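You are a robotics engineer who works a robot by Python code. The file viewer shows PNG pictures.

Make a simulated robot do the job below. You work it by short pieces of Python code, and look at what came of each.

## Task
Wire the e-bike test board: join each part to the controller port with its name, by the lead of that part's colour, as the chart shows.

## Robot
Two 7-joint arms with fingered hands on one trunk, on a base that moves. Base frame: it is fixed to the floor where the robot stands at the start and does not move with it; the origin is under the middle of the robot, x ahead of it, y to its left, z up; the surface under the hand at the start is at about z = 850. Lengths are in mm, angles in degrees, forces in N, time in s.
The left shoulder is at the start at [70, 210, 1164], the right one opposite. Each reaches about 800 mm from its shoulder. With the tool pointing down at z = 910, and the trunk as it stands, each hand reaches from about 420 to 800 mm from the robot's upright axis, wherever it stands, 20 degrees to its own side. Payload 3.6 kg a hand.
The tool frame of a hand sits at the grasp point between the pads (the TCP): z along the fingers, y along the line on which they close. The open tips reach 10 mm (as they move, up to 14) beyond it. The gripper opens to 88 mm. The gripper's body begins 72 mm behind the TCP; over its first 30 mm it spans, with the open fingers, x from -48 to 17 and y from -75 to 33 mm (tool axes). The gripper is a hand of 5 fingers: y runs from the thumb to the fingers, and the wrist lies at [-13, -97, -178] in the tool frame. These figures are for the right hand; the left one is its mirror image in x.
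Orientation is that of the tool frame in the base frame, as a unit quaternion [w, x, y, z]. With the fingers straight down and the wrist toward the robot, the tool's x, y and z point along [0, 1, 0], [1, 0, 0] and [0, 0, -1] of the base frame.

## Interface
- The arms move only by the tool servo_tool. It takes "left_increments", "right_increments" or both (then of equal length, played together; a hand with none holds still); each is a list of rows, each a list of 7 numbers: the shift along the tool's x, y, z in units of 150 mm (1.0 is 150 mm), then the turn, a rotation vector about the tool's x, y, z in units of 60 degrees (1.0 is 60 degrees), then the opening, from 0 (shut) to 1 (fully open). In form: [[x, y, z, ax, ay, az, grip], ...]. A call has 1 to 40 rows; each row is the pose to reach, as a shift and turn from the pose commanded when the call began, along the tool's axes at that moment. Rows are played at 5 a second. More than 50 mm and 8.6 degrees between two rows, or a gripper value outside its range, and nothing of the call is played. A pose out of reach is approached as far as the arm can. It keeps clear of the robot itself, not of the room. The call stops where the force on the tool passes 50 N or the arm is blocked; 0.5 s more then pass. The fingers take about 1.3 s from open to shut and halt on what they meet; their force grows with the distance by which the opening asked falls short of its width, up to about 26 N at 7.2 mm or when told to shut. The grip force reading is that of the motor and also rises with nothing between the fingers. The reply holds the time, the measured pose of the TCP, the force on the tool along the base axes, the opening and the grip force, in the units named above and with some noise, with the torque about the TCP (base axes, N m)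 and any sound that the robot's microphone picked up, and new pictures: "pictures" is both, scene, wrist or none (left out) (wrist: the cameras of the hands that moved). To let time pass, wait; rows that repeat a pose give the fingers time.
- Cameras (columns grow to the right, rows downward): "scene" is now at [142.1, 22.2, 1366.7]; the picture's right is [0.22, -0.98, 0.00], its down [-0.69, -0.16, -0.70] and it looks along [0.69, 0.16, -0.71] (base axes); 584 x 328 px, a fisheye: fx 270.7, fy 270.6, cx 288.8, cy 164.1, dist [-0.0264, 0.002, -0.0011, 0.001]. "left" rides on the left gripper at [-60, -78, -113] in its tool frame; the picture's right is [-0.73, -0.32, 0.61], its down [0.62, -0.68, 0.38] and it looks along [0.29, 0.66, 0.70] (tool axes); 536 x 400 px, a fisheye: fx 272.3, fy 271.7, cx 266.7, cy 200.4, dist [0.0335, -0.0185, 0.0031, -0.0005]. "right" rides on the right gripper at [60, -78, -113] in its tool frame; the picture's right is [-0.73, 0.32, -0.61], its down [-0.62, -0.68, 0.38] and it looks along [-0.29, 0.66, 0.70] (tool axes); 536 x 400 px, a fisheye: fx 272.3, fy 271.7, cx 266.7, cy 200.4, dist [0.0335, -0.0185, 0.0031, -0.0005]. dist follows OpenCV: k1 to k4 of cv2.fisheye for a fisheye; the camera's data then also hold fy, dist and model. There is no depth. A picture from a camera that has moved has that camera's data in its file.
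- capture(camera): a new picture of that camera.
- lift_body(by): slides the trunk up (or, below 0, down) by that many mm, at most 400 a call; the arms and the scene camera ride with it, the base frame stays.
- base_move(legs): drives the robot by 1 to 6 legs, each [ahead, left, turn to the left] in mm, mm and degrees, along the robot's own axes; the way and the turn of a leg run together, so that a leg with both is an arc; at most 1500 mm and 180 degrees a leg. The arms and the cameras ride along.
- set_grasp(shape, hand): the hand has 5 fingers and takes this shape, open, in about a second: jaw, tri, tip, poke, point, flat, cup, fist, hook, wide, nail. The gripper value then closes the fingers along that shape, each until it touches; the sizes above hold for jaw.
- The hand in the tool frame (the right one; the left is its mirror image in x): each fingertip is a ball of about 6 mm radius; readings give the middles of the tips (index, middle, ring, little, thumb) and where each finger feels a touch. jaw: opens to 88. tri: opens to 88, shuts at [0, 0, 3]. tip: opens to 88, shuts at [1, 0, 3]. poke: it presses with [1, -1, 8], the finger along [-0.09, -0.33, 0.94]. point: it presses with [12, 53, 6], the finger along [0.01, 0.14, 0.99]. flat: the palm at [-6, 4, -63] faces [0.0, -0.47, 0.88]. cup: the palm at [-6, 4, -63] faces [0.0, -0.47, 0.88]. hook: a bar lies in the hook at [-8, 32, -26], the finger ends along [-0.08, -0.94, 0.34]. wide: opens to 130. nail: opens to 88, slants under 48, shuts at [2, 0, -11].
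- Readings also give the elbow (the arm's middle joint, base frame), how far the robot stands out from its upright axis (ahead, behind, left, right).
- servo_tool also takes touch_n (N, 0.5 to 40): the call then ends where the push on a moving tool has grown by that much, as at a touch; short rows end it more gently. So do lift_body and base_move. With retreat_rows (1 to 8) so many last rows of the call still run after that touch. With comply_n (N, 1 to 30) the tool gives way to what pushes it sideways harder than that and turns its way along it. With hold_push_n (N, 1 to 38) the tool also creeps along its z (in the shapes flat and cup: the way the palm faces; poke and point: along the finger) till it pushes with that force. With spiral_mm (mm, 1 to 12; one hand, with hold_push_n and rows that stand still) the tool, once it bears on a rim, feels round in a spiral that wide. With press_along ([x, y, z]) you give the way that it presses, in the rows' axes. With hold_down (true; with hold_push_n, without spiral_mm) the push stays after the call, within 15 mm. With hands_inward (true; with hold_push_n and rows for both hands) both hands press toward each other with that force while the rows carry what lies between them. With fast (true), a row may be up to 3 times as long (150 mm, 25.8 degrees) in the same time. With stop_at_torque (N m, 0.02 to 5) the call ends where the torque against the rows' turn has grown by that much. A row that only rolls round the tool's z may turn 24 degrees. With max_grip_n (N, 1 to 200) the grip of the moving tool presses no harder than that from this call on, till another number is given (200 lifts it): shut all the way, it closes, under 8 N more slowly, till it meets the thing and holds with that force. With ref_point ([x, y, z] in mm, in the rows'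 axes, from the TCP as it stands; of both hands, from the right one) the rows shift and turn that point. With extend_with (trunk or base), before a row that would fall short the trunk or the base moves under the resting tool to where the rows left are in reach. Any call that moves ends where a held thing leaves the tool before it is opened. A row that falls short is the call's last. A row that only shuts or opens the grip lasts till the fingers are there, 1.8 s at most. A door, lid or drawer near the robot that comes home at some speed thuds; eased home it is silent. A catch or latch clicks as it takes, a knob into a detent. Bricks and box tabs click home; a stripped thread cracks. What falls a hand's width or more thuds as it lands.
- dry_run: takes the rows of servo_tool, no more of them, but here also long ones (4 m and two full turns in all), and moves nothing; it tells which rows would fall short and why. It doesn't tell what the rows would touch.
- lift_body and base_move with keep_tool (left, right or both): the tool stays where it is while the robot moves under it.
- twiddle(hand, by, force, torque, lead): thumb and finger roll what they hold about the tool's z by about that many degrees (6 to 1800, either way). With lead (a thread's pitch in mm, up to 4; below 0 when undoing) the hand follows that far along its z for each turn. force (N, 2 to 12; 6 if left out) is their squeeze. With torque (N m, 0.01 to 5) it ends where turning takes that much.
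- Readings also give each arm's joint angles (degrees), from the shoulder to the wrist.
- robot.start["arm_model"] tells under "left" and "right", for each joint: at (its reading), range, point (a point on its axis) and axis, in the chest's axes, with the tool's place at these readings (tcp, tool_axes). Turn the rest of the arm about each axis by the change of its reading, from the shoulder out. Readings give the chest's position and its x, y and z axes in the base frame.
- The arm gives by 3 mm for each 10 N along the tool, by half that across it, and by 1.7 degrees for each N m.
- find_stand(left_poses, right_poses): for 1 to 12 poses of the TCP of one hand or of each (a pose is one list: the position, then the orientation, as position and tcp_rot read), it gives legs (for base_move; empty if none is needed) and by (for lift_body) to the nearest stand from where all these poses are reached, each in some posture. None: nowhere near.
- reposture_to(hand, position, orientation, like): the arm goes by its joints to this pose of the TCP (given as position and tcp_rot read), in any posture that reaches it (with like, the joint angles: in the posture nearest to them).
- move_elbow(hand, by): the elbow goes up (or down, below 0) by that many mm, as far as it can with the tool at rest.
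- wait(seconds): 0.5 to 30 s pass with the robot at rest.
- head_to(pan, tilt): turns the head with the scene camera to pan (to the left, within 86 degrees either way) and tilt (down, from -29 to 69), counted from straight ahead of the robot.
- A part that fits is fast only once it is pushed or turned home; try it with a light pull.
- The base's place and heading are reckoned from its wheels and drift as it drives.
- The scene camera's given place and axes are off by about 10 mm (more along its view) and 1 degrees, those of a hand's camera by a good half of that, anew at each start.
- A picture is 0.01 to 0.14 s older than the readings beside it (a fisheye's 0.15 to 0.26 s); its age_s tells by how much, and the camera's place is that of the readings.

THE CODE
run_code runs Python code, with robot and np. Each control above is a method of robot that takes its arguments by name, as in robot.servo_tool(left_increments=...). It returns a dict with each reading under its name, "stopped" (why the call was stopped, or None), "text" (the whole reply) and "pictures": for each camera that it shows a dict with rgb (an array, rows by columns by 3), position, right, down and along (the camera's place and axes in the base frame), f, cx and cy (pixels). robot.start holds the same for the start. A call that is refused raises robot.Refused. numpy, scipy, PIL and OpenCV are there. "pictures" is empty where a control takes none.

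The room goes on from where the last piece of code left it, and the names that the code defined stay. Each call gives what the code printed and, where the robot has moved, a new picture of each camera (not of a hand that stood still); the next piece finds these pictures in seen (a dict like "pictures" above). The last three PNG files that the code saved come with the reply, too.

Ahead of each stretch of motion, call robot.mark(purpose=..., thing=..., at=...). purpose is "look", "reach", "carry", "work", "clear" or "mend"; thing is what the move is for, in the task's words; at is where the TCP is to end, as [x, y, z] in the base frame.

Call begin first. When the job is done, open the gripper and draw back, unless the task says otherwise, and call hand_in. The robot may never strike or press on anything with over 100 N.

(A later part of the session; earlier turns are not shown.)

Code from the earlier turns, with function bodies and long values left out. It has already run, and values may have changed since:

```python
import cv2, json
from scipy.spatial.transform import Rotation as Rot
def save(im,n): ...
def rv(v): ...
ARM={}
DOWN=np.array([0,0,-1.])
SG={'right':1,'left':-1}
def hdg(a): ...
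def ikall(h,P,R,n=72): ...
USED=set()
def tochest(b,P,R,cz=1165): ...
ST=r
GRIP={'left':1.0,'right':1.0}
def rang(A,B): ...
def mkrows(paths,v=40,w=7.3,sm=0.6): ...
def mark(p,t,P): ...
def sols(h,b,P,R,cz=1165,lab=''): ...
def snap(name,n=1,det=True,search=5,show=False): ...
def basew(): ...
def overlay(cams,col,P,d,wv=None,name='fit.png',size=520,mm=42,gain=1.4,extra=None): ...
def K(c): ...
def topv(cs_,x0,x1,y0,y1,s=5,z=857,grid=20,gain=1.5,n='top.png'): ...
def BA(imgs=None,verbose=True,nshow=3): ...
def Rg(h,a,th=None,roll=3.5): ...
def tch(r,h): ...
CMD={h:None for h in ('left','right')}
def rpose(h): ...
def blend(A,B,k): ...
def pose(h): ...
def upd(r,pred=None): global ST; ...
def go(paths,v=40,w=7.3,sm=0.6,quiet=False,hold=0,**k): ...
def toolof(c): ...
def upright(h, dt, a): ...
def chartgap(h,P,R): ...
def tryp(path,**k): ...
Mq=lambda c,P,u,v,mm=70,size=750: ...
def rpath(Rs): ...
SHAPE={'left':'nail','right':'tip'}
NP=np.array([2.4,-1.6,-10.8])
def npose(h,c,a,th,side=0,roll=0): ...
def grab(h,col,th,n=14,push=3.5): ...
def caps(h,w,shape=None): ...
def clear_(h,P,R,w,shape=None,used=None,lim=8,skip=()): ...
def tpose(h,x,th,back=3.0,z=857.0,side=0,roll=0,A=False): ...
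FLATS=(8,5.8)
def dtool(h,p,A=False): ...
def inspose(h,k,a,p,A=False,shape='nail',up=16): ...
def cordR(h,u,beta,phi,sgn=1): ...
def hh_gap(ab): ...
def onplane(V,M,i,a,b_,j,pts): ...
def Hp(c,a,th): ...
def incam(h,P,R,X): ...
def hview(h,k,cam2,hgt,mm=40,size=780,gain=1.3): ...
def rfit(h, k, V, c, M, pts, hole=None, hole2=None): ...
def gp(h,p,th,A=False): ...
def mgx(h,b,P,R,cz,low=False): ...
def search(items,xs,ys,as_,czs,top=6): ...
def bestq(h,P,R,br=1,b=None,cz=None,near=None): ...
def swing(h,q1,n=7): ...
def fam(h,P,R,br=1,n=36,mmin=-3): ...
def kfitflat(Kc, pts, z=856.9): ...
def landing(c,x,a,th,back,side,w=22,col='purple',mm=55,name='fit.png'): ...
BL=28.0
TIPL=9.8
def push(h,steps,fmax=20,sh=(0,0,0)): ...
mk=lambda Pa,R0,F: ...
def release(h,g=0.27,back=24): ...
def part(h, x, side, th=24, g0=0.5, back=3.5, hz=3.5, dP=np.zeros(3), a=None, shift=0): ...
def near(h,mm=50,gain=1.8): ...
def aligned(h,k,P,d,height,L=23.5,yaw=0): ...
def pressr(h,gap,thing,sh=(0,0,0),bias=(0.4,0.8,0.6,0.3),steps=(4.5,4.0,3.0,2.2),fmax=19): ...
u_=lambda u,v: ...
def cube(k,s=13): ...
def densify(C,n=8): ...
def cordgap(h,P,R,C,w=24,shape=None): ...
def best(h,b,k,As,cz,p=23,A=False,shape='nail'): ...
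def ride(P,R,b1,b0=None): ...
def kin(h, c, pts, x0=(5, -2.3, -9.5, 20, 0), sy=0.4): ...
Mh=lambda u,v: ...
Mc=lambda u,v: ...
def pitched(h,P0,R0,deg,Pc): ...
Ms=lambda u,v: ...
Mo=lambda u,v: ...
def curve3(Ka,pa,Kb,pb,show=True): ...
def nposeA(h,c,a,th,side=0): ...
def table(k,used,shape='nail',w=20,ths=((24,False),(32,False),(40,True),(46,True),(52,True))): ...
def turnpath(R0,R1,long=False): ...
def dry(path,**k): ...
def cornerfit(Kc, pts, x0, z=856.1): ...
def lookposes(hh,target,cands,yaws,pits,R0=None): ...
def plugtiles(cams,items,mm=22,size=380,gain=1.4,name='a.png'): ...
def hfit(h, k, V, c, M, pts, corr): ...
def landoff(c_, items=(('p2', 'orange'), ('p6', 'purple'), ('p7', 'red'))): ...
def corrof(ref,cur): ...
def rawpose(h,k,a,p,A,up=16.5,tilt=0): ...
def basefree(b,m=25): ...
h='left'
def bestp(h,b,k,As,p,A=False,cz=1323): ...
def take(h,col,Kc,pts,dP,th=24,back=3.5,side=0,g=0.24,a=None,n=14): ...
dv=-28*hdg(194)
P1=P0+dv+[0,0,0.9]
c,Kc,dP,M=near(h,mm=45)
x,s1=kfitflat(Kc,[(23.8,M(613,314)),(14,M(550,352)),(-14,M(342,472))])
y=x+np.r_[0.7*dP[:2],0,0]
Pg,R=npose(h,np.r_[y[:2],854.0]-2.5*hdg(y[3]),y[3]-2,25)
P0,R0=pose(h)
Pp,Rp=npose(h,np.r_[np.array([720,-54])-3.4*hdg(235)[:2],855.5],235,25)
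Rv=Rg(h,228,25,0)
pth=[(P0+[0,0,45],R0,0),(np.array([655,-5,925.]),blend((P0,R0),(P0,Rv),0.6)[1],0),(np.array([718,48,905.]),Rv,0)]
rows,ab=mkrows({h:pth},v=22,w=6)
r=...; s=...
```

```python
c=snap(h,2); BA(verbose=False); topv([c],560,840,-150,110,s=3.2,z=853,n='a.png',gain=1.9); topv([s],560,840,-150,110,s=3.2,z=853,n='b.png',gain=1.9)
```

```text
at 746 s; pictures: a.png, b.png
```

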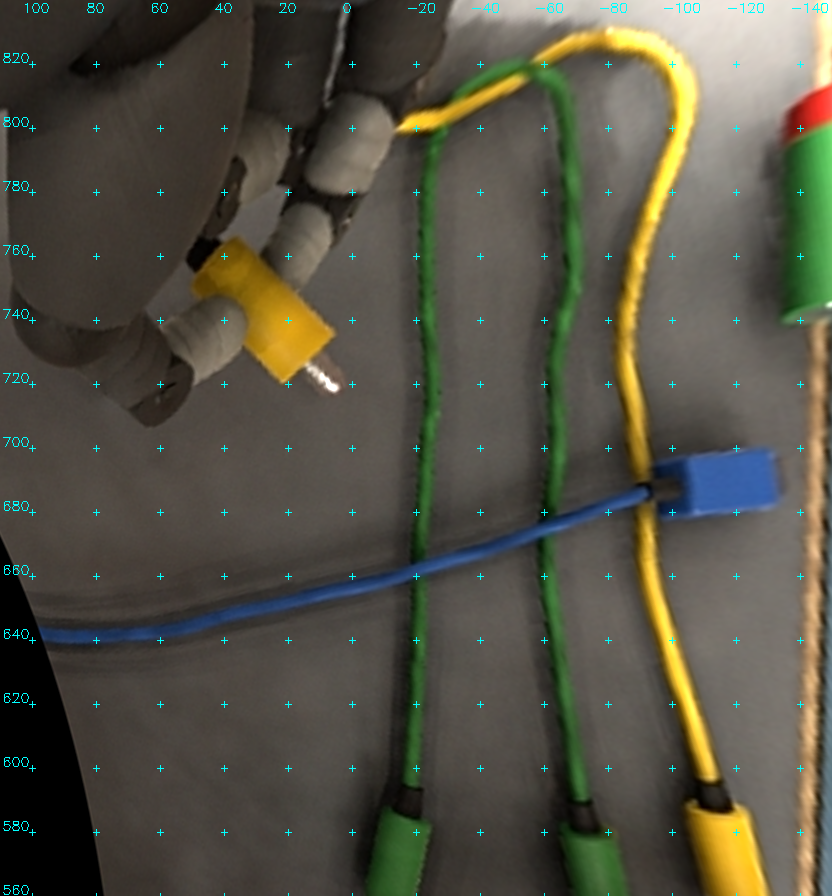

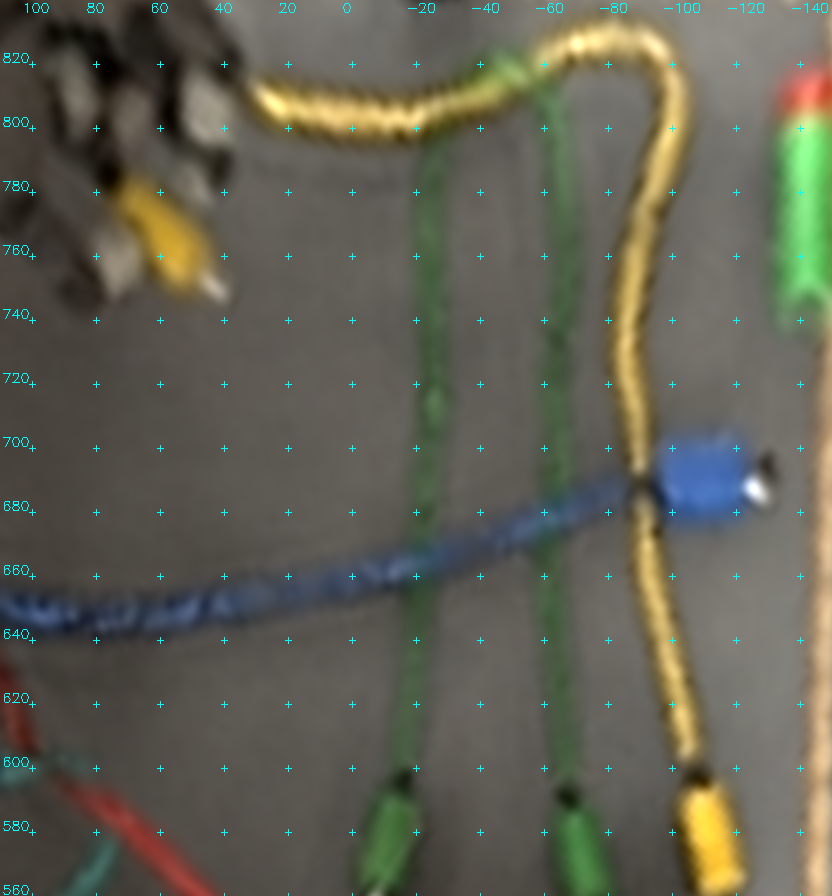

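```python
import inspect
c1=snap('scene',6); c2=snap('right',3); c3=snap('left',2); BA(verbose=False)
topv([c1,c2],520,860,-200,120,s=2.6,grid=20,gain=1.5)
save(np.hstack([cv2.resize(np.asarray(c['rgb']).astype(np.uint8),None,fx=1.6,fy=1.6) for c in (c2,c3)]),'hands.png')
print(pose('left'),pose('right')[0],basew(),ST['left_force'],ST['left_gripper_width'])
try: print(np.round(Pp,1),np.round(Rp,2))
except Exception as e: print(e)
```

```text
(array([718.26,  48.49, 904.91]), array([[ 0.61,  0.74, -0.28],
       [ 0.67, -0.67, -0.31],
       [-0.42, -0.  , -0.91]])) [ 402.18 -271.6  1066.16] [127.22  37.95 -32.41] [-0.3, 0.7, -0.1] 6.5
[721.9 -54.1 844.7] [[ 0.52  0.82 -0.24]
 [ 0.74 -0.57 -0.35]
 [-0.42  0.   -0.91]]
at 746 s; pictures: top.png, hands.png
```

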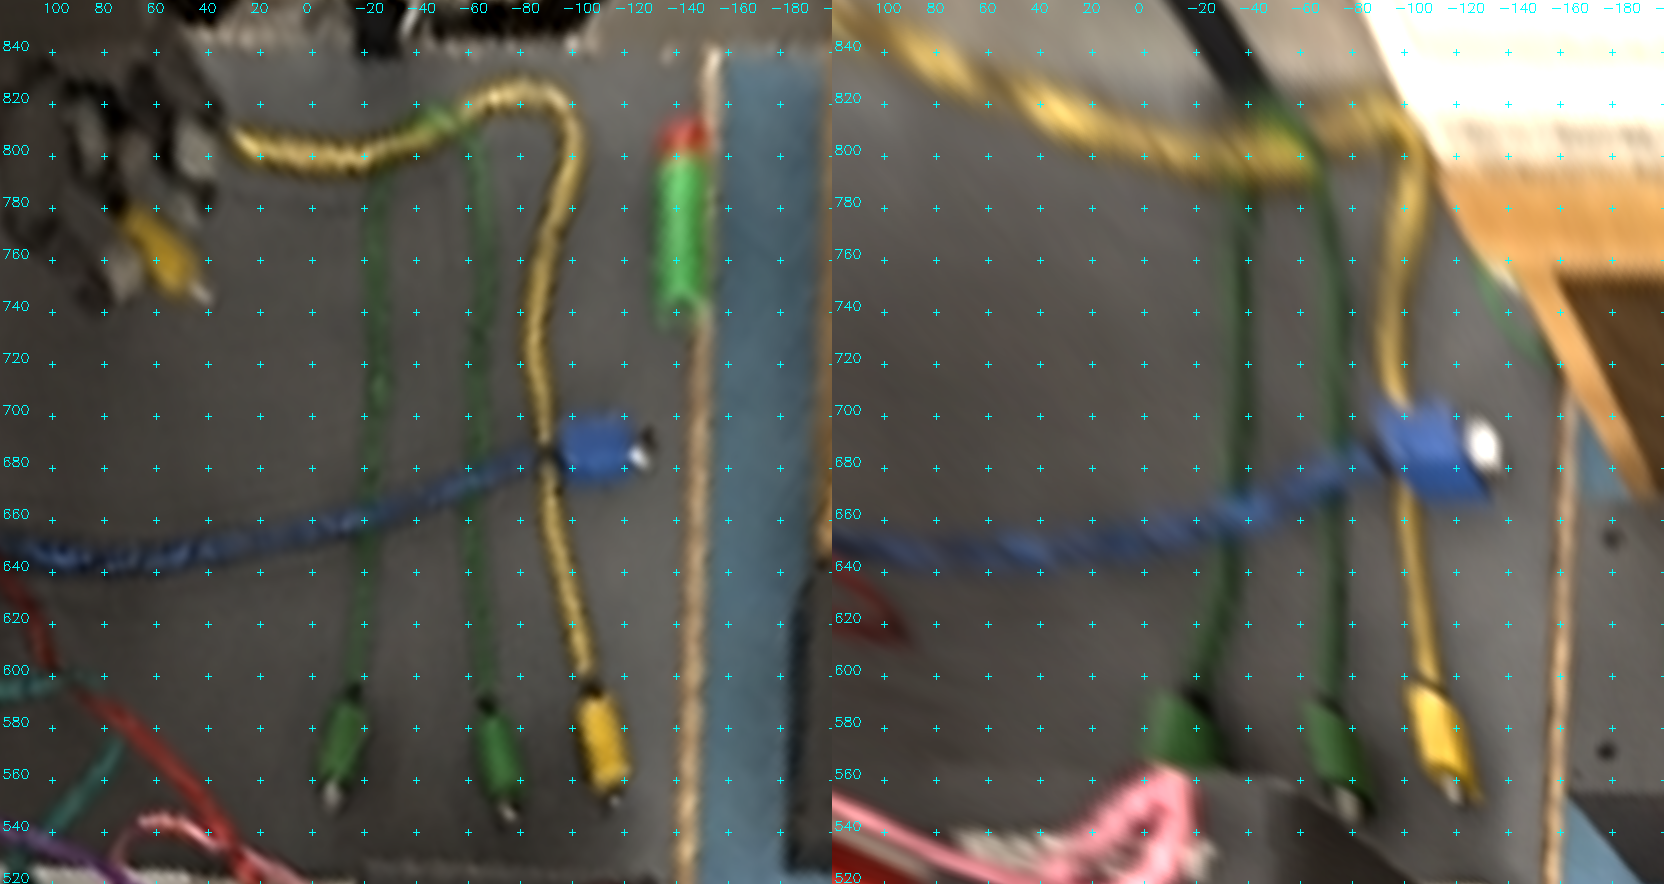

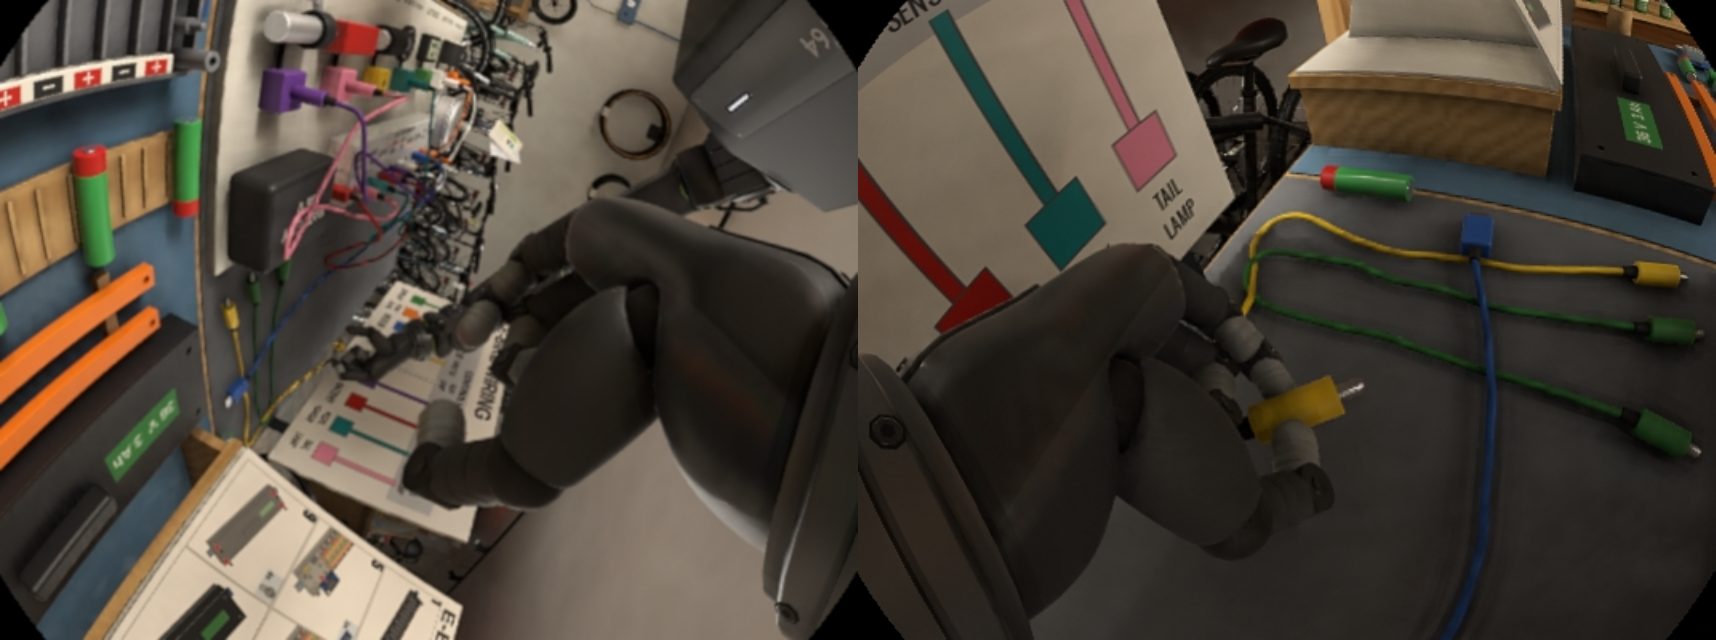

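```python
h='left'
Pp,Rp=npose(h,[720,-45,855.5],217,25)
P0,R0=pose(h)
path=[((P0+Pp)/2+[0,-12,10],blend((P0,R0),(Pp,Rp),0.6)[1],0),(Pp+[0,0,16],Rp,0)]
print(Pp,chartgap(h,Pp,Rp),dry({h:path+[(Pp,Rp,0)]}))
mark('carry','yellow plug, out of the green loop',Pp)
r=go({h:path},v=16,quiet=True)
c=snap(h,2,det=False); c1=snap('scene',4); BA(verbose=False)
save(np.hstack([cv2.resize(np.clip(np.asarray(c['rgb'])*1.4,0,255).astype(np.uint8),None,fx=2,fy=2)]),'hands.png')
topv([c1],600,860,-160,100,s=3,grid=20,gain=1.5)
print(r[h+'_force'],r[h+'_gripper_width'])
```

```text
[719.05 -47.72 844.7 ] 69.57671742544278 (True, 'every row is in reach')
[-0.2, 0.3, 0.2] 6.5
at 749 s; pictures: scene, left, hands.png, top.png
```

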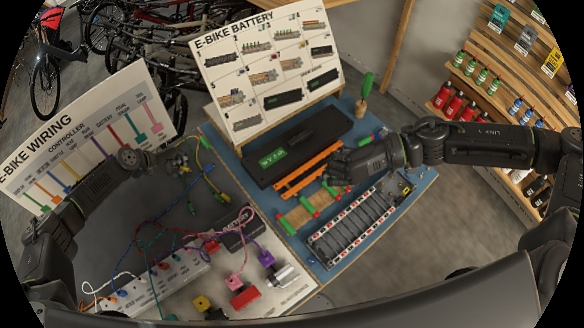

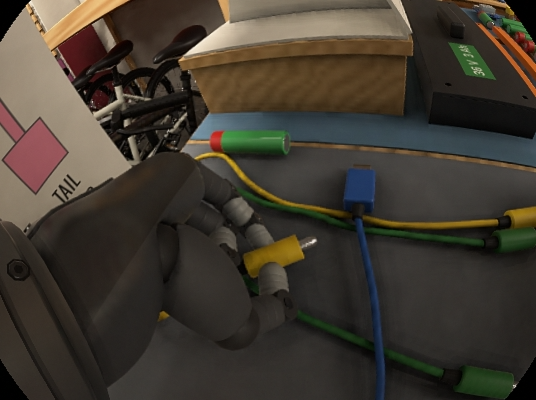

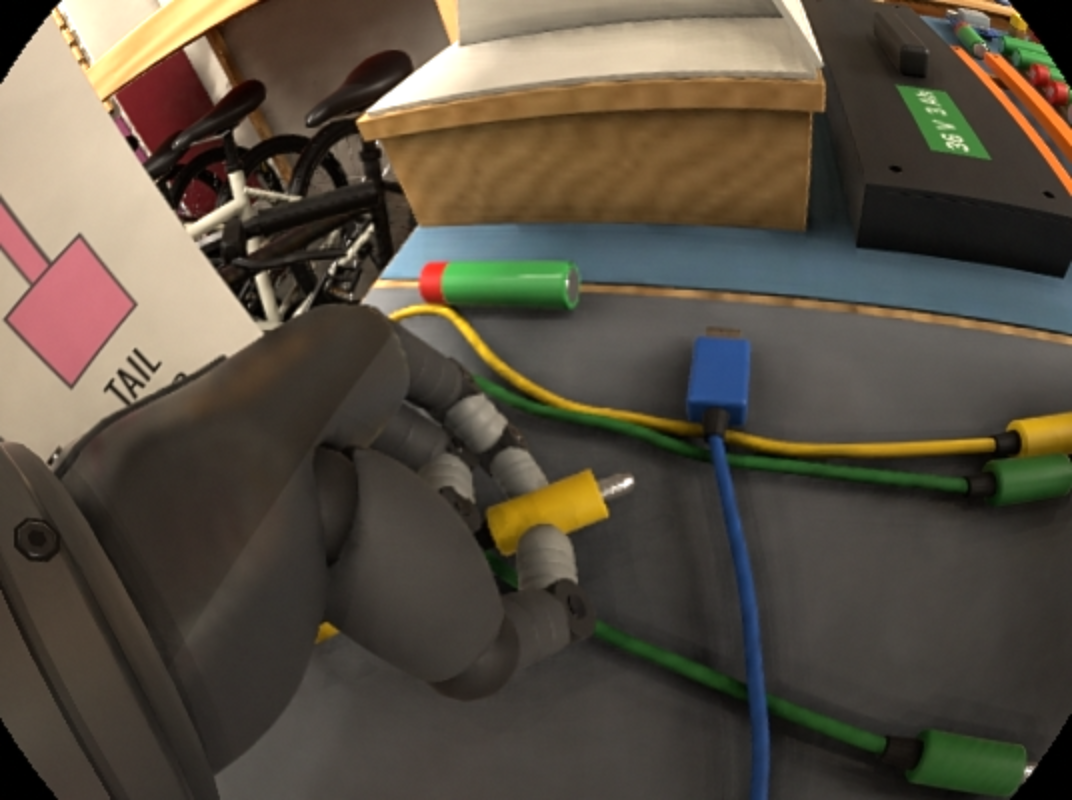

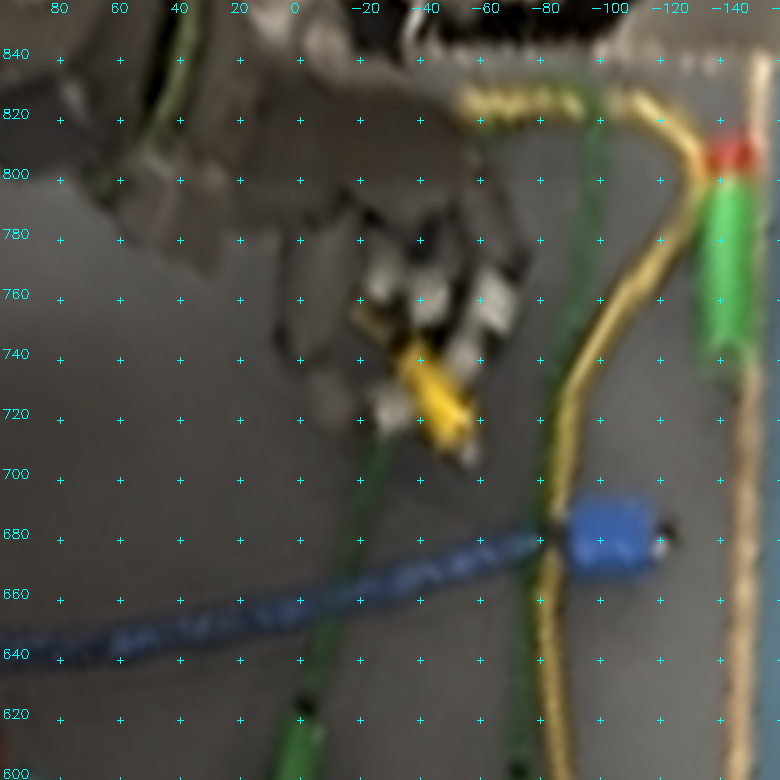

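```python
r=go({h:[(Pp+[0,0,6],Rp,0),(Pp+[0,0,0.5],Rp,0)]},v=5,sm=0.3,touch_n=2.0,quiet=True); print(pose(h)[0],r[h+'_force'],r['stopped'])
P0,R0=pose(h); mark('clear','yellow plug',P0+[0,0,55])
r=upd(robot.servo_tool(**{h+'_increments':[[*map(float,R0.T@[0,0,0.8]/150),0,0,0,0.24]]})); GRIP[h]=0.24; CMD[h]=rpose(h); tch(r,h)
xb=np.array([680,-103,856.1,272.]); Pg,Rb=tpose(h,xb,37,back=3,z=856.4)
P0,R0=pose(h); Pa=Pg+[0,6,62]
path=[(P0+[0,0,22],R0,0.24),(P0+[-5,-8,52],blend((P0,R0),(Pa,Rb),0.3)[1],0.24),(Pa,Rb,0.3)]
print(dry({h:path}),Pa)
r=go({h:path[:1]},v=11,quiet=True)
c=snap(h,2,det=False); save(cv2.resize(np.clip(np.asarray(c['rgb'])*1.4,0,255).astype(np.uint8),None,fx=2,fy=2),'hands.png')
```

```text
t 751.1 stopped: stopped in row 4 (left hand): the force on the tool changed by as much as was asked; the commanded pose now lies on the row's line, as far along as the tool got | base [124.3, 40.8, -32.8] chest z 1324.0
  >> left_touch [[-2.7, 5.3, -11.6], None, None, None, [-2.3, -6.2, -12.1]]
  >> left joints allow a turn about the tool's z of [30.0, 0.0]
  >> stopped in row 4 (left hand) the force on the tool changed by as much as was asked; the commanded pose now lies on the row's line, as far along as the tool got
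  left [719.92 -47.45 846.2 ] F [-0.2, 0.6, 0.4] w 6.6 gf 15.6 q [ 41  44 -68  61 113 -32 -30]
[719.92 -47.45 846.2 ] [-0.2, 0.6, 0.4] stopped in row 4 (left hand): the force on the tool changed by as much as was asked; the commanded pose now lies on the row's line, as far along as the tool got
   w 23.8 gf 0.0 tips [-2.5, 16.1, -10.1] [-2.2, -18.4, -11.4] touch None
(True, 'every row is in reach') [680.33 -92.18 920.8 ]
at 754 s; pictures: scene, left, hands.png
```

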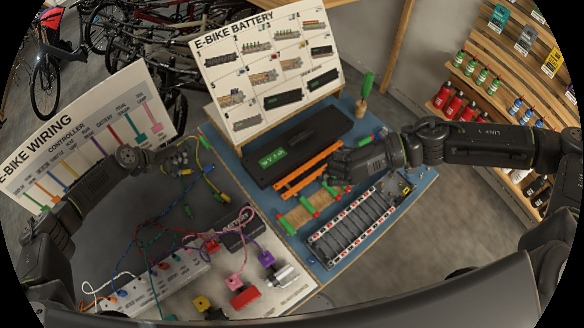

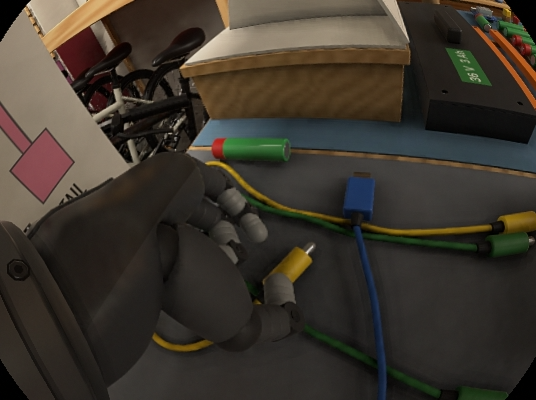

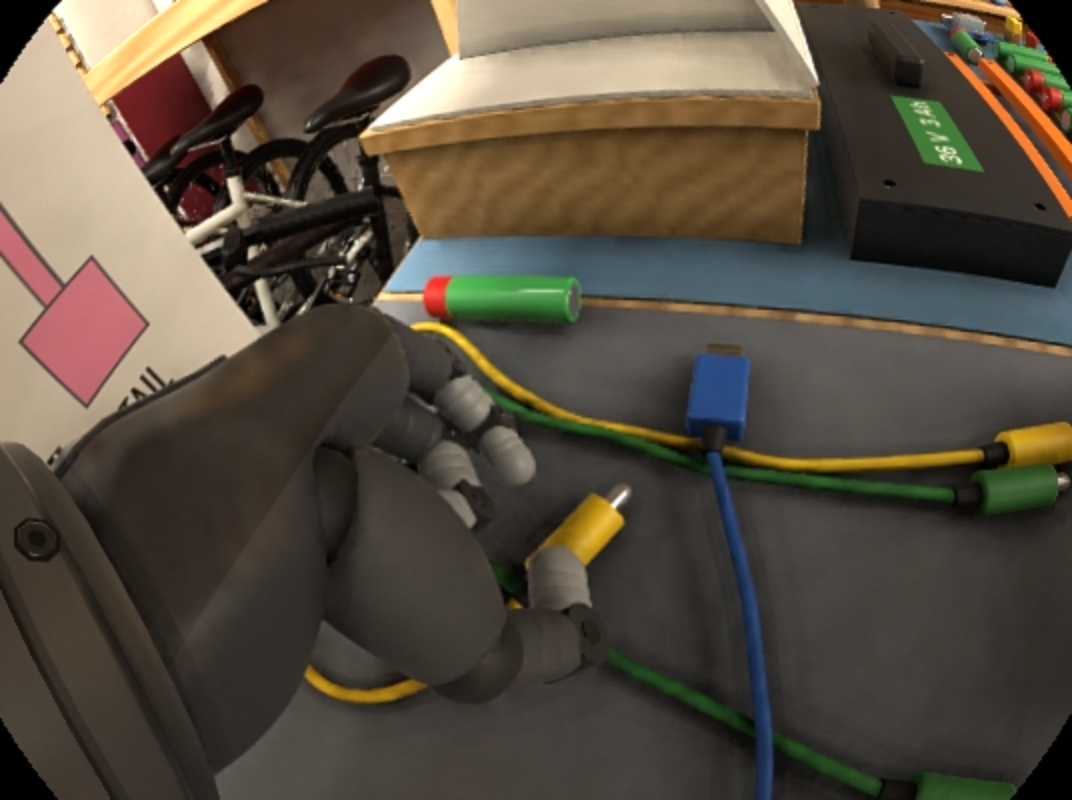

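```python
mark('reach','blue lead, second plug',Pa)
r=go({h:path[1:]},v=24,quiet=True)
upd(robot.set_grasp(shape='tip',hand=h)); SHAPE[h]='tip'; GRIP[h]=1.0
c=snap(h,2); c1=snap('scene',5); c2=snap('right',3); BA(verbose=False)
topv([c1,c2],540,860,-180,100,s=2.8,grid=20,gain=1.5)
table('blue',USED,'tip',w=22,ths=((30,False),(37,False),(45,False),(55,False),(37,True),(46,True),(55,True),(65,True)))
for A in (False,True):
  for p in (37,50,60):
    for a in (178.15,-1.85):
        P,R=inspose(h,'blue',a,p,A,'tip'); print('A' if A else 'B',p,a,clear_(h,P,R,22,'tip',USED,lim=8)[:3])
print(ST['left_joints'] if 'left_joints' in ST else [k for k in ST if 'joint' in k])
```

```text
blue left tip B30 [(-180, -180), (45, 65), (135, 175)] | B37 [(-180, -180), (40, 175)] | B45 [(-180, -180), (40, 175)] | B55 [(-75, -65), (45, 175)] | A37 [(165, 170)] | A46 [(150, 170)] | A55 [(50, 100), (120, 165)] | A65 [(55, 160)]
   blue right tip B30 [(125, 175)] | B37 [(35, 175)] | B45 [(35, 170)] | B55 [(-80, -70), (40, 170)] | A37 [(135, 170)] | A46 [(120, 170)] | A55 [(50, 70), (90, 165)] | A65 [(55, 160)]
B 37 178.15 [(2.5, 'motor', 'idx1'), (5.9, 'ctrl', 'th2')]
B 37 -1.85 [(-12.6, 'motor', 'th2'), (6.1, 'plug_orange', 'cam'), (6.2, 'ctrl', 'idx2')]
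B 50 178.15 [(2.3, 'motor', 'idx2')]
B 50 -1.85 [(-11.1, 'motor', 'th2')]
B 60 178.15 [(1.5, 'motor', 'idx2')]
B 60 -1.85 [(-9.6, 'motor', 'th2')]
A 37 178.15 [(-0.8, 'motor', 'th2')]
A 37 -1.85 [(-10.8, 'motor', 'mid'), (0.2, 'plug_white', 'palm2')]
A 50 178.15 [(-2.4, 'motor', 'th2')]
A 50 -1.85 [(-6.3, 'motor', 'idx2')]
A 60 178.15 [(-3.7, 'motor', 'th2')]
A 60 -1.85 [(-5.1, 'motor', 'idx2')]
['left_joint angles', 'right_joint angles']
at 758 s; pictures: scene, left, top.png
```

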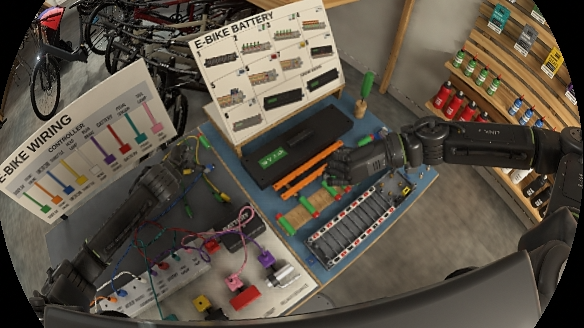

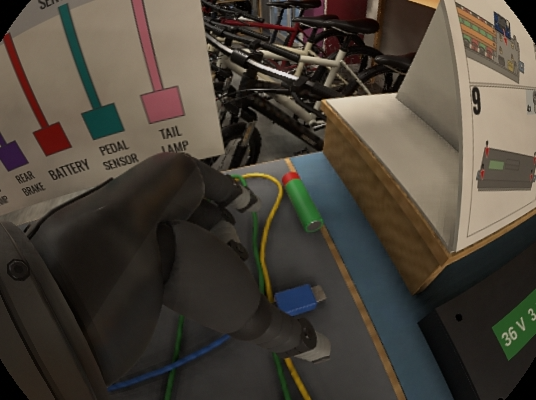

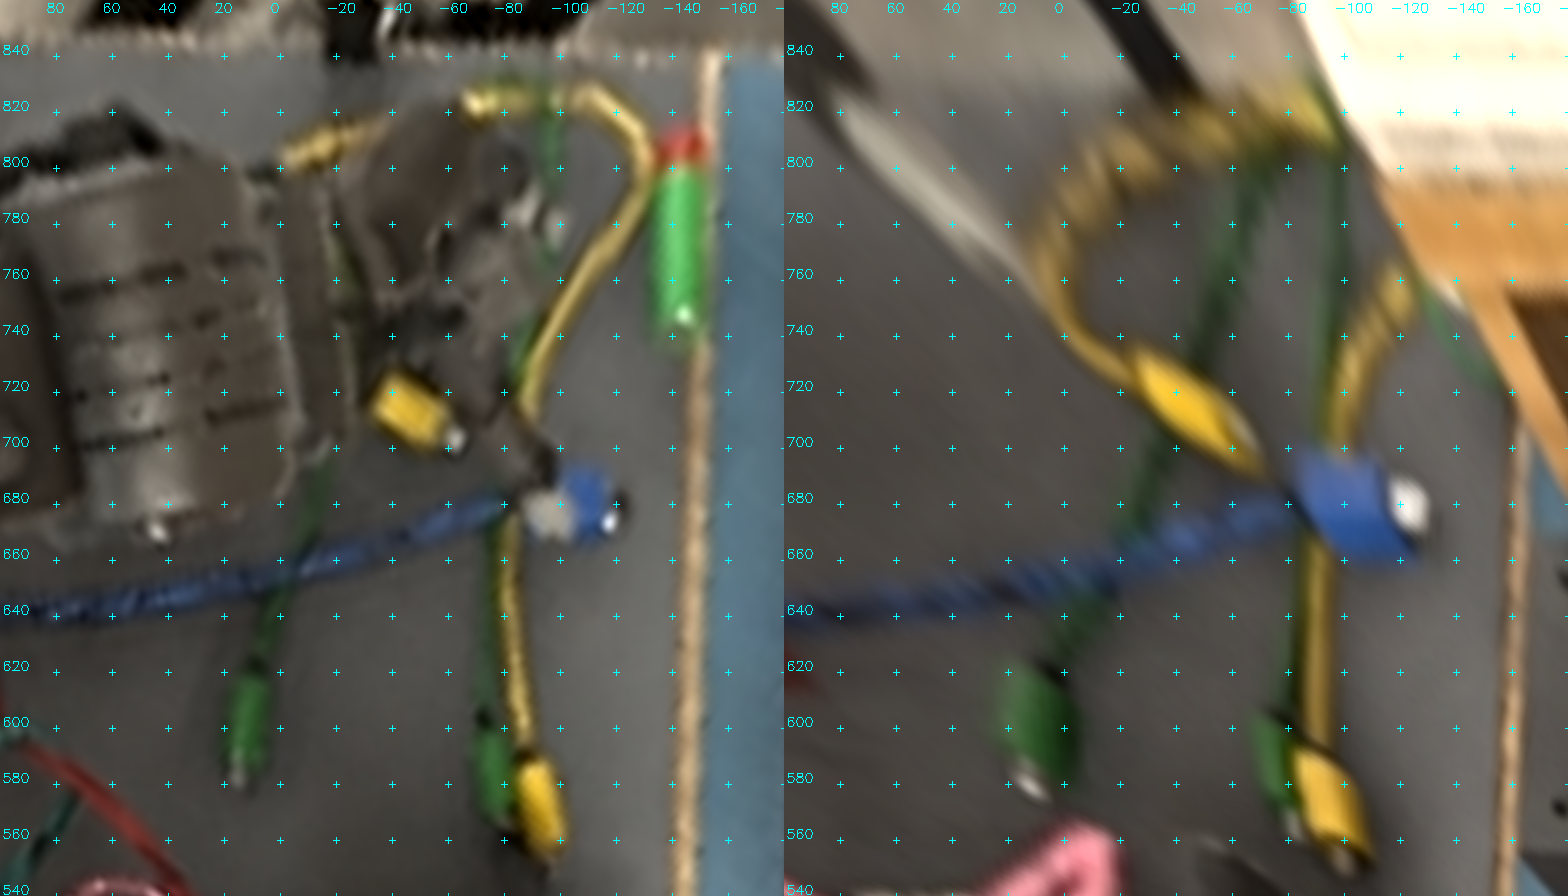

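```python
Kc=K(c); Pt,Rt=toolof(c); dP=pose(h)[0]-Pt; print('dP',dP,list(c['obs']))
Pc=np.array([678,-103,856.1])
overlay([Kc],'blue',Pc,hdg(272),wv=hdg(2),mm=45,size=900,gain=1.8)
print(ST['left_joint angles'])
```

```text
dP [ 0.11 -0.54 -1.44] []
[16.7, 43.1, -44.1, 102.9, 4.3, -47.8, 104.5]
at 758 s; pictures: fit.png
```

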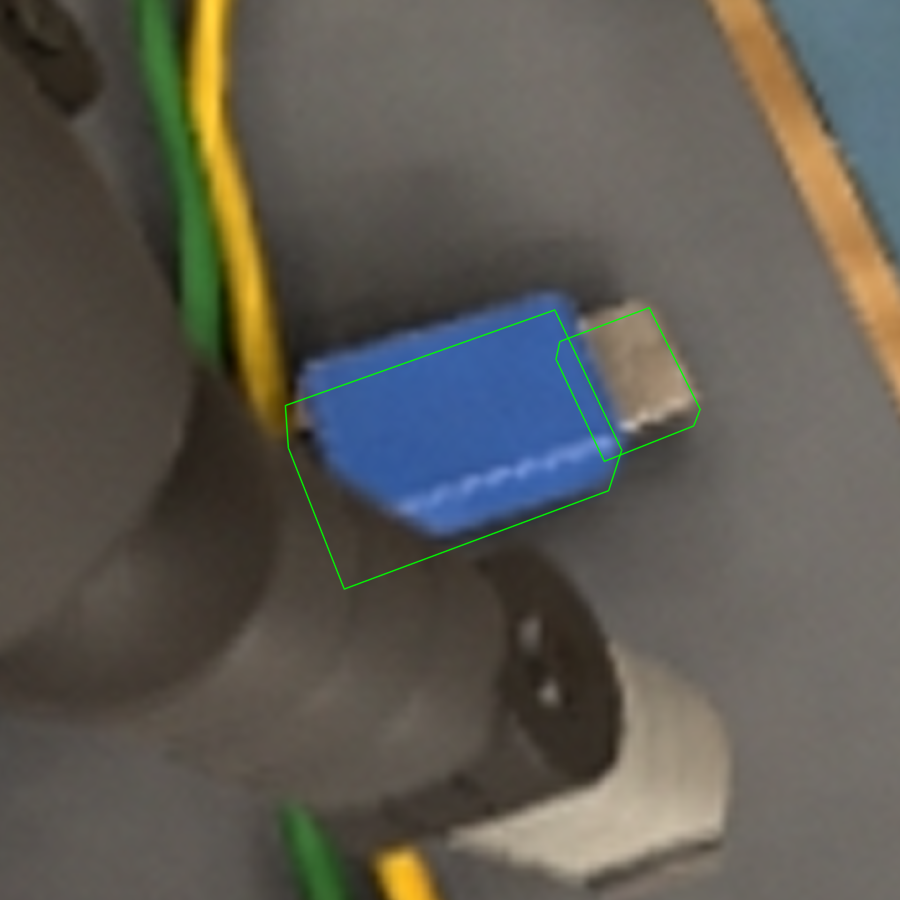

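```python
print(FLATS,BL,TIPL)
M_=lambda u,v:Mq(Kc,Pc,u,v,45,900)
w_,t_=FLATS
xb=cornerfit(Kc,[((BL/2,w_,t_),M_(565,288)),((-BL/2,w_,t_),M_(296,364)),((BL/2,-w_,t_),M_(628,436)),((BL/2+TIPL,6,2.25),M_(642,297)),((BL/2+TIPL,-6,2.25),M_(698,410))],[679,-103,268])
Pg,Rb=tpose(h,xb,37,back=3,z=856.4); print(Pg,chartgap(h,Pg,Rb))
X,r_,N=caps(h,30,'tip'); X=Pg+X@Rb.T; lo=X[:,2]-r_
for n in np.unique(N): i=np.where(N==n)[0]; j=i[lo[i].argmin()]; print(n,np.round(X[j]),round(lo[j],1),end=' | ')
print()
b=basew(); cz=ST['chest position'][2]; print(b,cz)
for p in (37,45,55):
    for up in (16,60):
        P,R=inspose(h,'blue',178.15,p,False,'tip',up=up); sols(h,b,P,R,cz,lab='p%d up%d'%(p,up))
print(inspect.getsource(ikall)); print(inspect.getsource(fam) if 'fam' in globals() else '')
print([ (j['range']) for j in robot.start['arm_model']['left']['joints']] if 'joints' in robot.start['arm_model']['left'] else robot.start['arm_model']['left'])
```

```text
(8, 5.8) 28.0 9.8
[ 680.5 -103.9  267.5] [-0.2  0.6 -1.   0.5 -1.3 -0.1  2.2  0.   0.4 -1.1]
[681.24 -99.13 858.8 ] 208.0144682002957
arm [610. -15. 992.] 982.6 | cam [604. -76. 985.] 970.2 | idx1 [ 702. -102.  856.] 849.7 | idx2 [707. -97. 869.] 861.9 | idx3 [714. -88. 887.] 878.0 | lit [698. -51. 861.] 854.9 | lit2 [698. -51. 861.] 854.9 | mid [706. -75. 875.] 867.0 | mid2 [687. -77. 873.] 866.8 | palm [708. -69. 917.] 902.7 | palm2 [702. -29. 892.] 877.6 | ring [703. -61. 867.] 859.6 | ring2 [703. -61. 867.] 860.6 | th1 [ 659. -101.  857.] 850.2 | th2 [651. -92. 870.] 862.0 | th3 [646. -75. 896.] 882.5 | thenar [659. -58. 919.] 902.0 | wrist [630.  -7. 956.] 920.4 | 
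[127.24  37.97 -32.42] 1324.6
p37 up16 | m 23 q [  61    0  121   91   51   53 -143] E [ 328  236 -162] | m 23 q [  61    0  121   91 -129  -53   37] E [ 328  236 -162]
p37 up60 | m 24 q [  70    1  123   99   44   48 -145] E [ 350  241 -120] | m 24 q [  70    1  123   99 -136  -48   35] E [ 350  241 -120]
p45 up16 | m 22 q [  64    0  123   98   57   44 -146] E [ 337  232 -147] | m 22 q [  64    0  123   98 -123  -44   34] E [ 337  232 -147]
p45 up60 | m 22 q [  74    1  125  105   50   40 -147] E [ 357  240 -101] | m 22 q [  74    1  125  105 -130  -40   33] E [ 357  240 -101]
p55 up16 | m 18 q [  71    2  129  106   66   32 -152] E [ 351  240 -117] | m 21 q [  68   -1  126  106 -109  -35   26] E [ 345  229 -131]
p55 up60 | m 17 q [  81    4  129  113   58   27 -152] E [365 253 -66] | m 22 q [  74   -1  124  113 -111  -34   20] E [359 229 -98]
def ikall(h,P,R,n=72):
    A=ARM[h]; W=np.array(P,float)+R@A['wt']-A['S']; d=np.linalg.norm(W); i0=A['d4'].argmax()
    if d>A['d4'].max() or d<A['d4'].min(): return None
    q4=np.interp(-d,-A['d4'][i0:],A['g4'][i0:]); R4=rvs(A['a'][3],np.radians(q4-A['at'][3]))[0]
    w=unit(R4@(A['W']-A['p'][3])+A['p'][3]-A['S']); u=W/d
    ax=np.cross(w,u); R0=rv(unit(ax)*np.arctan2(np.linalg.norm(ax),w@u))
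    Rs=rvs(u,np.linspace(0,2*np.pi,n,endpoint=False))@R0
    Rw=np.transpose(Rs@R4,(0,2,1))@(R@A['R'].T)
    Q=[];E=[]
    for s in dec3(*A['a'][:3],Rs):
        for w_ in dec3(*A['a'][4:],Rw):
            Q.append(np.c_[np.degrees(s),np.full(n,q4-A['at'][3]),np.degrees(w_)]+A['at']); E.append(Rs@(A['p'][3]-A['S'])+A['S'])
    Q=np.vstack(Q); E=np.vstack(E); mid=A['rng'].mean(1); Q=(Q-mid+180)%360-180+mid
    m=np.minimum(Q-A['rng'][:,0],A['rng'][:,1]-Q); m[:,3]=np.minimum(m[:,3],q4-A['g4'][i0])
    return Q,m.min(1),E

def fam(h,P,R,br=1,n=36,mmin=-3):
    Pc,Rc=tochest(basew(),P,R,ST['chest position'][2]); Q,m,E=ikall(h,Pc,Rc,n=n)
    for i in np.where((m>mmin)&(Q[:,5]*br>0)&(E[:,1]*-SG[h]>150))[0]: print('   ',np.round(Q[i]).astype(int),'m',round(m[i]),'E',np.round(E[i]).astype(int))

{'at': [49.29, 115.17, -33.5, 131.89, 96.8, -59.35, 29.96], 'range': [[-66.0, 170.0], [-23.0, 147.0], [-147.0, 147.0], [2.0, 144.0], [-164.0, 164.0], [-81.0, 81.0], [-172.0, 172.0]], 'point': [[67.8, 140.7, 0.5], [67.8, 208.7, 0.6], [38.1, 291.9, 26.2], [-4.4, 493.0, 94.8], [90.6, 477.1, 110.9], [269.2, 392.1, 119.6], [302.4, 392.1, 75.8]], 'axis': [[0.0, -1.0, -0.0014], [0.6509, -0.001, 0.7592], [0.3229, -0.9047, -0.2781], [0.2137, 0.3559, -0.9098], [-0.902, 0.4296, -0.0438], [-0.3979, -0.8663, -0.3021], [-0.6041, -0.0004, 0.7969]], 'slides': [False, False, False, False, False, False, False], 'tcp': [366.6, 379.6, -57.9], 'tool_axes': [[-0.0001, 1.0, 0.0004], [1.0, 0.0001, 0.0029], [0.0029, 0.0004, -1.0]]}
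at 758 s; pictures: none, as the robot has not moved
```

```python
def dryw(h,wps):
    P0,R0=pose(h); rows=[[*map(float,R0.T@(P-P0)/150),*map(float,np.degrees(Rot.from_matrix(R0.T@R).as_rotvec())/60),0.0] for P,R in wps]
    t=robot.dry_run(**{h+'_increments':rows})['text']; return t.split('\n')[0][:330]
Pe,Re=inspose(h,'blue',178.15,37,False,'tip',up=50)
print(Pe,rang(Rb,Re))
Ryaw=rv([0,0,np.radians(90.6)])@Rb; Rpit=upright(h,dtool(h,37,False),87.5)
def way(Rs,via,k0=0,k1=1,n=14):
    pts=[Pg+[0,0,60]]+[np.array(v,float) for v in via]+[Pe]; F,an=rpath([Rb]+Rs+[Re]); L=np.r_[0,np.cumsum([np.linalg.norm(a-b) for a,b in zip(pts,pts[1:])])]
    return [(Pg,Rb)]+[(np.array([np.interp(s*L[-1],L,[p[j] for p in pts]) for j in range(3)]),F(float(np.clip((s-k0)/(k1-k0),0,1)))) for s in np.linspace(0,1,n)]
vias=[(660,60,990),(620,280,1010),(540,400,985)]
for nm,Rs in (('geo',[]),('yaw',[Ryaw]),('pitch',[Rpit])):
    for k0,k1 in ((0,1),(0.3,0.95),(0,0.7)):
        print(nm,k0,k1,dryw(h,way(Rs,vias,k0,k1)))
```

```text
[491.12 403.73 936.78] 120.36117809623089
geo 0 1 left hand would fall short: row 9, 10, 11, 12, 13, 14, 15 (row 9: joint 3, 6 at its end (1 is at the shoulder); short by 12.0 mm and 2.0 degrees; another posture of the arm reaches the last pose; with extend_with the robot looks for a place from which the rows are in reach)
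geo 0.3 0.95 left hand would fall short: row 15 (row 15: joint 1, 6 at its end (1 is at the shoulder); short by 10.0 mm and 1.0 degrees; another posture of the arm reaches the last pose; with extend_with the robot looks for a place from which the rows are in reach)
geo 0 0.7 left hand would fall short: row 9, 10, 11, 12, 13, 14, 15 (row 9: joint 3, 6 at its end (1 is at the shoulder); short by 48.0 mm and 14.0 degrees; another posture of the arm reaches the last pose; with extend_with the robot looks for a place from which the rows are in reach)
yaw 0 1 left hand would fall short: row 8, 9, 10, 11, 12, 13, 14, 15 (row 8: the arm would meet the robot's body; short by 29.0 mm and 9.0 degrees; another posture of the arm reaches the last pose; with extend_with the robot looks for a place from which the rows are in reach)
yaw 0.3 0.95 left hand would fall short: row 11, 12, 13, 14, 15 (row 11: the arm would meet the robot's body; short by 45.0 mm and 20.0 degrees; another posture of the arm reaches the last pose; with extend_with the robot looks for a place from which the rows are in reach)
yaw 0 0.7 left hand would fall short: row 6, 7, 8, 9, 10, 11, 12, 13, 14, 15 (row 6: the arm would meet the robot's body; short by 27.0 mm and 12.0 degrees; another posture of the arm reaches the last pose; with extend_with the robot looks for a place from which the rows are in reach)
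pitch 0 1 left hand would fall short: row 7, 8, 9, 10, 11, 12, 13, 14, 15 (row 7: joint 3, 6 at its end (1 is at the shoulder); short by 32.0 mm and 9.0 degrees; another posture of the arm reaches the last pose; with extend_with the robot looks for a place from which the rows are in reach)
pitch 0.3 0.95 left hand would fall short: row 15 (row 15: joint 1, 6 at its end (1 is at the shoulder); short by 21.0 mm and 3.0 degrees; another posture of the arm reaches the last pose; with extend_with the robot looks for a place from which the rows are in reach)
pitch 0 0.7 left hand would fall short: row 6, 7, 8, 9, 10, 11, 12, 13, 14, 15 (row 6: joint 3, 6 at its end (1 is at the shoulder); short by 29.0 mm and 13.0 degrees; another posture of the arm reaches the last pose; with extend_with the robot looks for a place from which the rows are in reach)
at 758 s; pictures: scene
```

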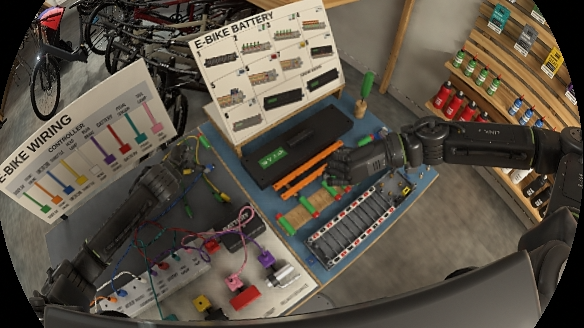

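```python
print(ST['text'][-1500:])
P,R=inspose(h,'blue',178.15,37,False,'tip',up=16); fam(h,P,R,br=-1,n=36,mmin=-25)
print('wrist',P+R@ARM[h]['wt'])
```

```text
time: 757.8
left_position: [677.5, -92.4, 920.8]
left_tcp_rot: [0.226, 0.66, 0.681, -0.223]
left_force: [-0.3, 0.2, -0.3]
left_moment: [0.0, -0.01, 0.01]
left_gripper_width: 81.6
left_grasp_force: 0.0
left_shape: tip
left_fingertips: [[-0.2, 48.7, 2.3], [7.0, -3.6, -38.6], [21.0, -5.9, -46.7], [30.7, -7.7, -51.9], [-0.2, -49.1, 2.5]]
left_joint angles: [16.7, 43.1, -44.1, 102.9, 4.3, -47.8, 104.5]
left_elbow: [477.0, 296.8, 1101.8]
right_position: [397.2, -270.8, 1066.2]
right_tcp_rot: [0.507, -0.088, 0.856, 0.052]
right_force: [-0.1, -0.1, 0.5]
right_moment: [-0.04, -0.03, 0.03]
right_gripper_width: 25.0
right_grasp_force: 0.1
right_shape: nail
right_fingertips: [[2.1, 19.4, -11.2], [-7.3, -2.7, -40.2], [-21.6, -6.7, -47.4], [-29.3, -6.9, -52.1], [0.5, -19.1, -10.5]]
right_joint angles: [88.1, 69.3, -121.6, 122.4, -15.2, 24.9, 1.6]
right_elbow: [26.9, -482.2, 1301.5]
trunk travel left (down, up): [-860.0, 80.0]
robot x, y, heading: [124.3, 40.8, -32.8]
stands out: [589.0, 267.0, 484.0, 561.0]
chest position: [124.5, 39.8, 1324.6]
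chest axes: [[0.8392, -0.5438, -0.0021], [0.5438, 0.8392, 0.0003], [0.0016, -0.0014, 1.0]]
head pan, tilt: [-7.9, 59.9]
    [ 193  100  114   91   76 -100  116] m -23 E [ 98 506 -73]
    [-90 111  18  91  97 -79 117] m -24 E [184 493 -27]
    [-86 117   7  91 104 -71 116] m -20 E [214 479 -19]
    [-86 124  -1  91 112 -64 114] m -20 E [242 462 -15]
    [-87 131  -7  91 121 -58 110] m -21 E [269 442 -16]
    [-88 138 -13  91 130 -52 105] m -22 E [293 418 -21]
    [-91 145 -19  91 142 -47  98] m -25 E [313 393 -30]
    [  13   80  -66   91   76 -100  116] m -19 E [ 98 506 -73]
    [  54   80 -113   91   83  -93  117] m -12 E [125 506 -54]
    [  80   76 -146   91   90  -86  118] m -5 E [154 502 -39]
    [  90   69 -162   91   97  -79  117] m -15 E [184 493 -27]
    [ 92  42 167  91 130 -52 105] m -20 E [293 418 -21]
    [ 89  35 161  91 142 -47  98] m -14 E [313 393 -30]
    [ 86  29 155  91 155 -43  89] m -8 E [329 367 -43]
    [ 83  23 150  91 169 -41  79] m -5 E [340 340 -59]
    [  79   17  144   91 -175  -41   68] m -11 E [346 314 -79]
    [  74   11  138   91 -160  -42   57] m 4 E [ 347  289 -101]
    [  69    7  131   91 -147  -45   47] m 16 E [ 343  265 -125]
    [  64    2  125   91 -135  -50   40] m 22 E [ 334  245 -150]
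    [  58   -1  117   91 -124  -56   34] m 22 E [ 320  228 -175]
    [  51   -4  110   91 -115  -62   30] m 19 E [ 302  214 -199]
    [  45   -6  102   91 -107  -69   27] m 12 E [ 280  205 -223]
    [  38   -7   94   91 -100  -76   25] m 5 E [ 255  200 -244]
    [ 31  -7  86  91 -93 -83  24] m -2 E [ 227  200 -263]
    [ 24  -6  78  91 -86 -90  24] m -9 E [ 198  205 -279]
    [ 17  -4  70  91 -79 -98  25] m -17 E [ 168  214 -291]
    [  11   -1   63   91  -72 -105   27] m -24 E [ 138  228 -299]
wrist [ 622.33  302.55 1019.81]
at 758 s; pictures: none, as the robot has not moved
```

```python
def mfam(h,b,P,R,cz,sel):
    Pc,Rc=tochest(b,P,R,cz); o=ikall(h,Pc,Rc,n=72)
    if o is None: return -99,None,None
    Q,m,E=o; ok=sel(Q,E,Pc)
    if not ok.any(): return -98,None,None
    k=np.where(ok)[0]; i=k[m[k].argmax()]; return m[i],Q[i],E[i]
selO=lambda Q,E,Pc:(Q[:,2]<0)&(Q[:,5]<0)&(E[:,1]>200)&(E[:,2]>Pc[2]+110)
out=[]
for x in (0,60,120,170):
  for y in (0,100,200,300,400):
    for a in (-60,-45,-30,-15,0):
      for cz_ in (1200,1260,1324,1390):
        P,R=inspose(h,'blue',178.15,37,False,'tip',up=16); m,q,E=mfam(h,(x,y,a),P,R,cz_,selO)
        if q is not None: out.append((round(m),(x,y,a),cz_,np.round(q).astype(int).tolist(),np.round(E).astype(int).tolist()))
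out.sort(key=lambda t:-t[0]); [print(o) for o in out[:25]];
print([o for o in out if o[1][1]<=100 and o[1][2]==-30][:6])
```

```text
(40, (170, 0, -60), 1260, [-13, 101, -98, 102, 108, -41, 107], [71, 515, 32])
(37, (170, 0, -60), 1390, [0, 77, -110, 76, 116, -44, 105], [58, 501, -96])
(36, (120, 0, -60), 1200, [-23, 111, -90, 102, 121, -43, 92], [101, 505, 79])
(34, (120, 0, -60), 1260, [-20, 101, -88, 93, 116, -47, 98], [79, 515, 30])
(34, (170, 0, -60), 1200, [-8, 112, -104, 110, 106, -41, 104], [73, 504, 89])
(31, (120, 0, -60), 1390, [3, 76, -111, 66, 122, -50, 95], [64, 500, -100])
(29, (60, 0, -60), 1200, [-28, 110, -83, 89, 129, -52, 82], [107, 507, 68])
(29, (170, 100, -60), 1260, [-22, 105, -76, 115, 102, -51, 124], [95, 512, 48])
(28, (120, 100, -60), 1200, [-30, 119, -71, 115, 118, -50, 107], [137, 491, 103])
(28, (120, 100, -60), 1260, [-35, 107, -63, 107, 114, -53, 113], [117, 509, 49])
(27, (170, 0, -45), 1200, [-30, 120, -66, 115, 103, -53, 111], [142, 488, 107])
(26, (60, 0, -60), 1260, [-29, 100, -76, 81, 124, -55, 88], [85, 516, 19])
(26, (60, 100, -60), 1200, [-38, 119, -63, 103, 130, -55, 95], [156, 489, 92])
(26, (170, 100, -60), 1390, [10, 80, -105, 89, 102, -55, 123], [75, 506, -79])
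(25, (120, 0, -45), 1200, [-40, 122, -57, 106, 115, -54, 101], [170, 482, 99])
(25, (170, 100, -60), 1324, [-15, 93, -79, 104, 99, -56, 126], [70, 516, -13])
(24, (170, 0, -45), 1260, [-36, 108, -57, 107, 99, -57, 116], [123, 508, 51])
(23, (120, 100, -60), 1390, [30, 79, -124, 81, 112, -57, 113], [95, 505, -79])
(22, (60, 0, -60), 1390, [8, 72, -116, 49, 132, -59, 83], [73, 492, -121])
(22, (120, 200, -60), 1200, [-35, 123, -51, 122, 123, -57, 118], [168, 478, 112])
(22, (170, 200, -60), 1260, [-43, 109, -42, 122, 108, -57, 135], [138, 505, 45])
(21, (0, 0, -60), 1200, [-43, 107, -68, 74, 139, -60, 73], [120, 510, 41])
(21, (60, 0, -60), 1324, [-9, 87, -91, 69, 118, -60, 91], [61, 514, -41])
(21, (170, 100, -60), 1200, [-2, 116, -92, 123, 100, -56, 121], [70, 496, 112])
(20, (60, 100, -60), 1260, [-37, 106, -57, 94, 120, -61, 103], [119, 510, 42])
[(18, (170, 0, -30), 1200, [-46, 129, -35, 115, 107, -63, 113], [215, 456, 110]), (13, (120, 0, -30), 1200, [-53, 133, -30, 104, 116, -64, 104], [240, 443, 101]), (11, (170, 100, -30), 1200, [-53, 136, -18, 121, 115, -67, 124], [254, 429, 109]), (10, (170, 0, -30), 1260, [-56, 115, -21, 106, 97, -71, 118], [184, 490, 47]), (8, (60, 0, -30), 1200, [-58, 132, -23, 90, 120, -72, 95], [250, 444, 82]), (8, (120, 100, -30), 1200, [-54, 135, -14, 111, 118, -73, 117], [258, 429, 103])]
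at 758 s; pictures: none, as the robot has not moved
```

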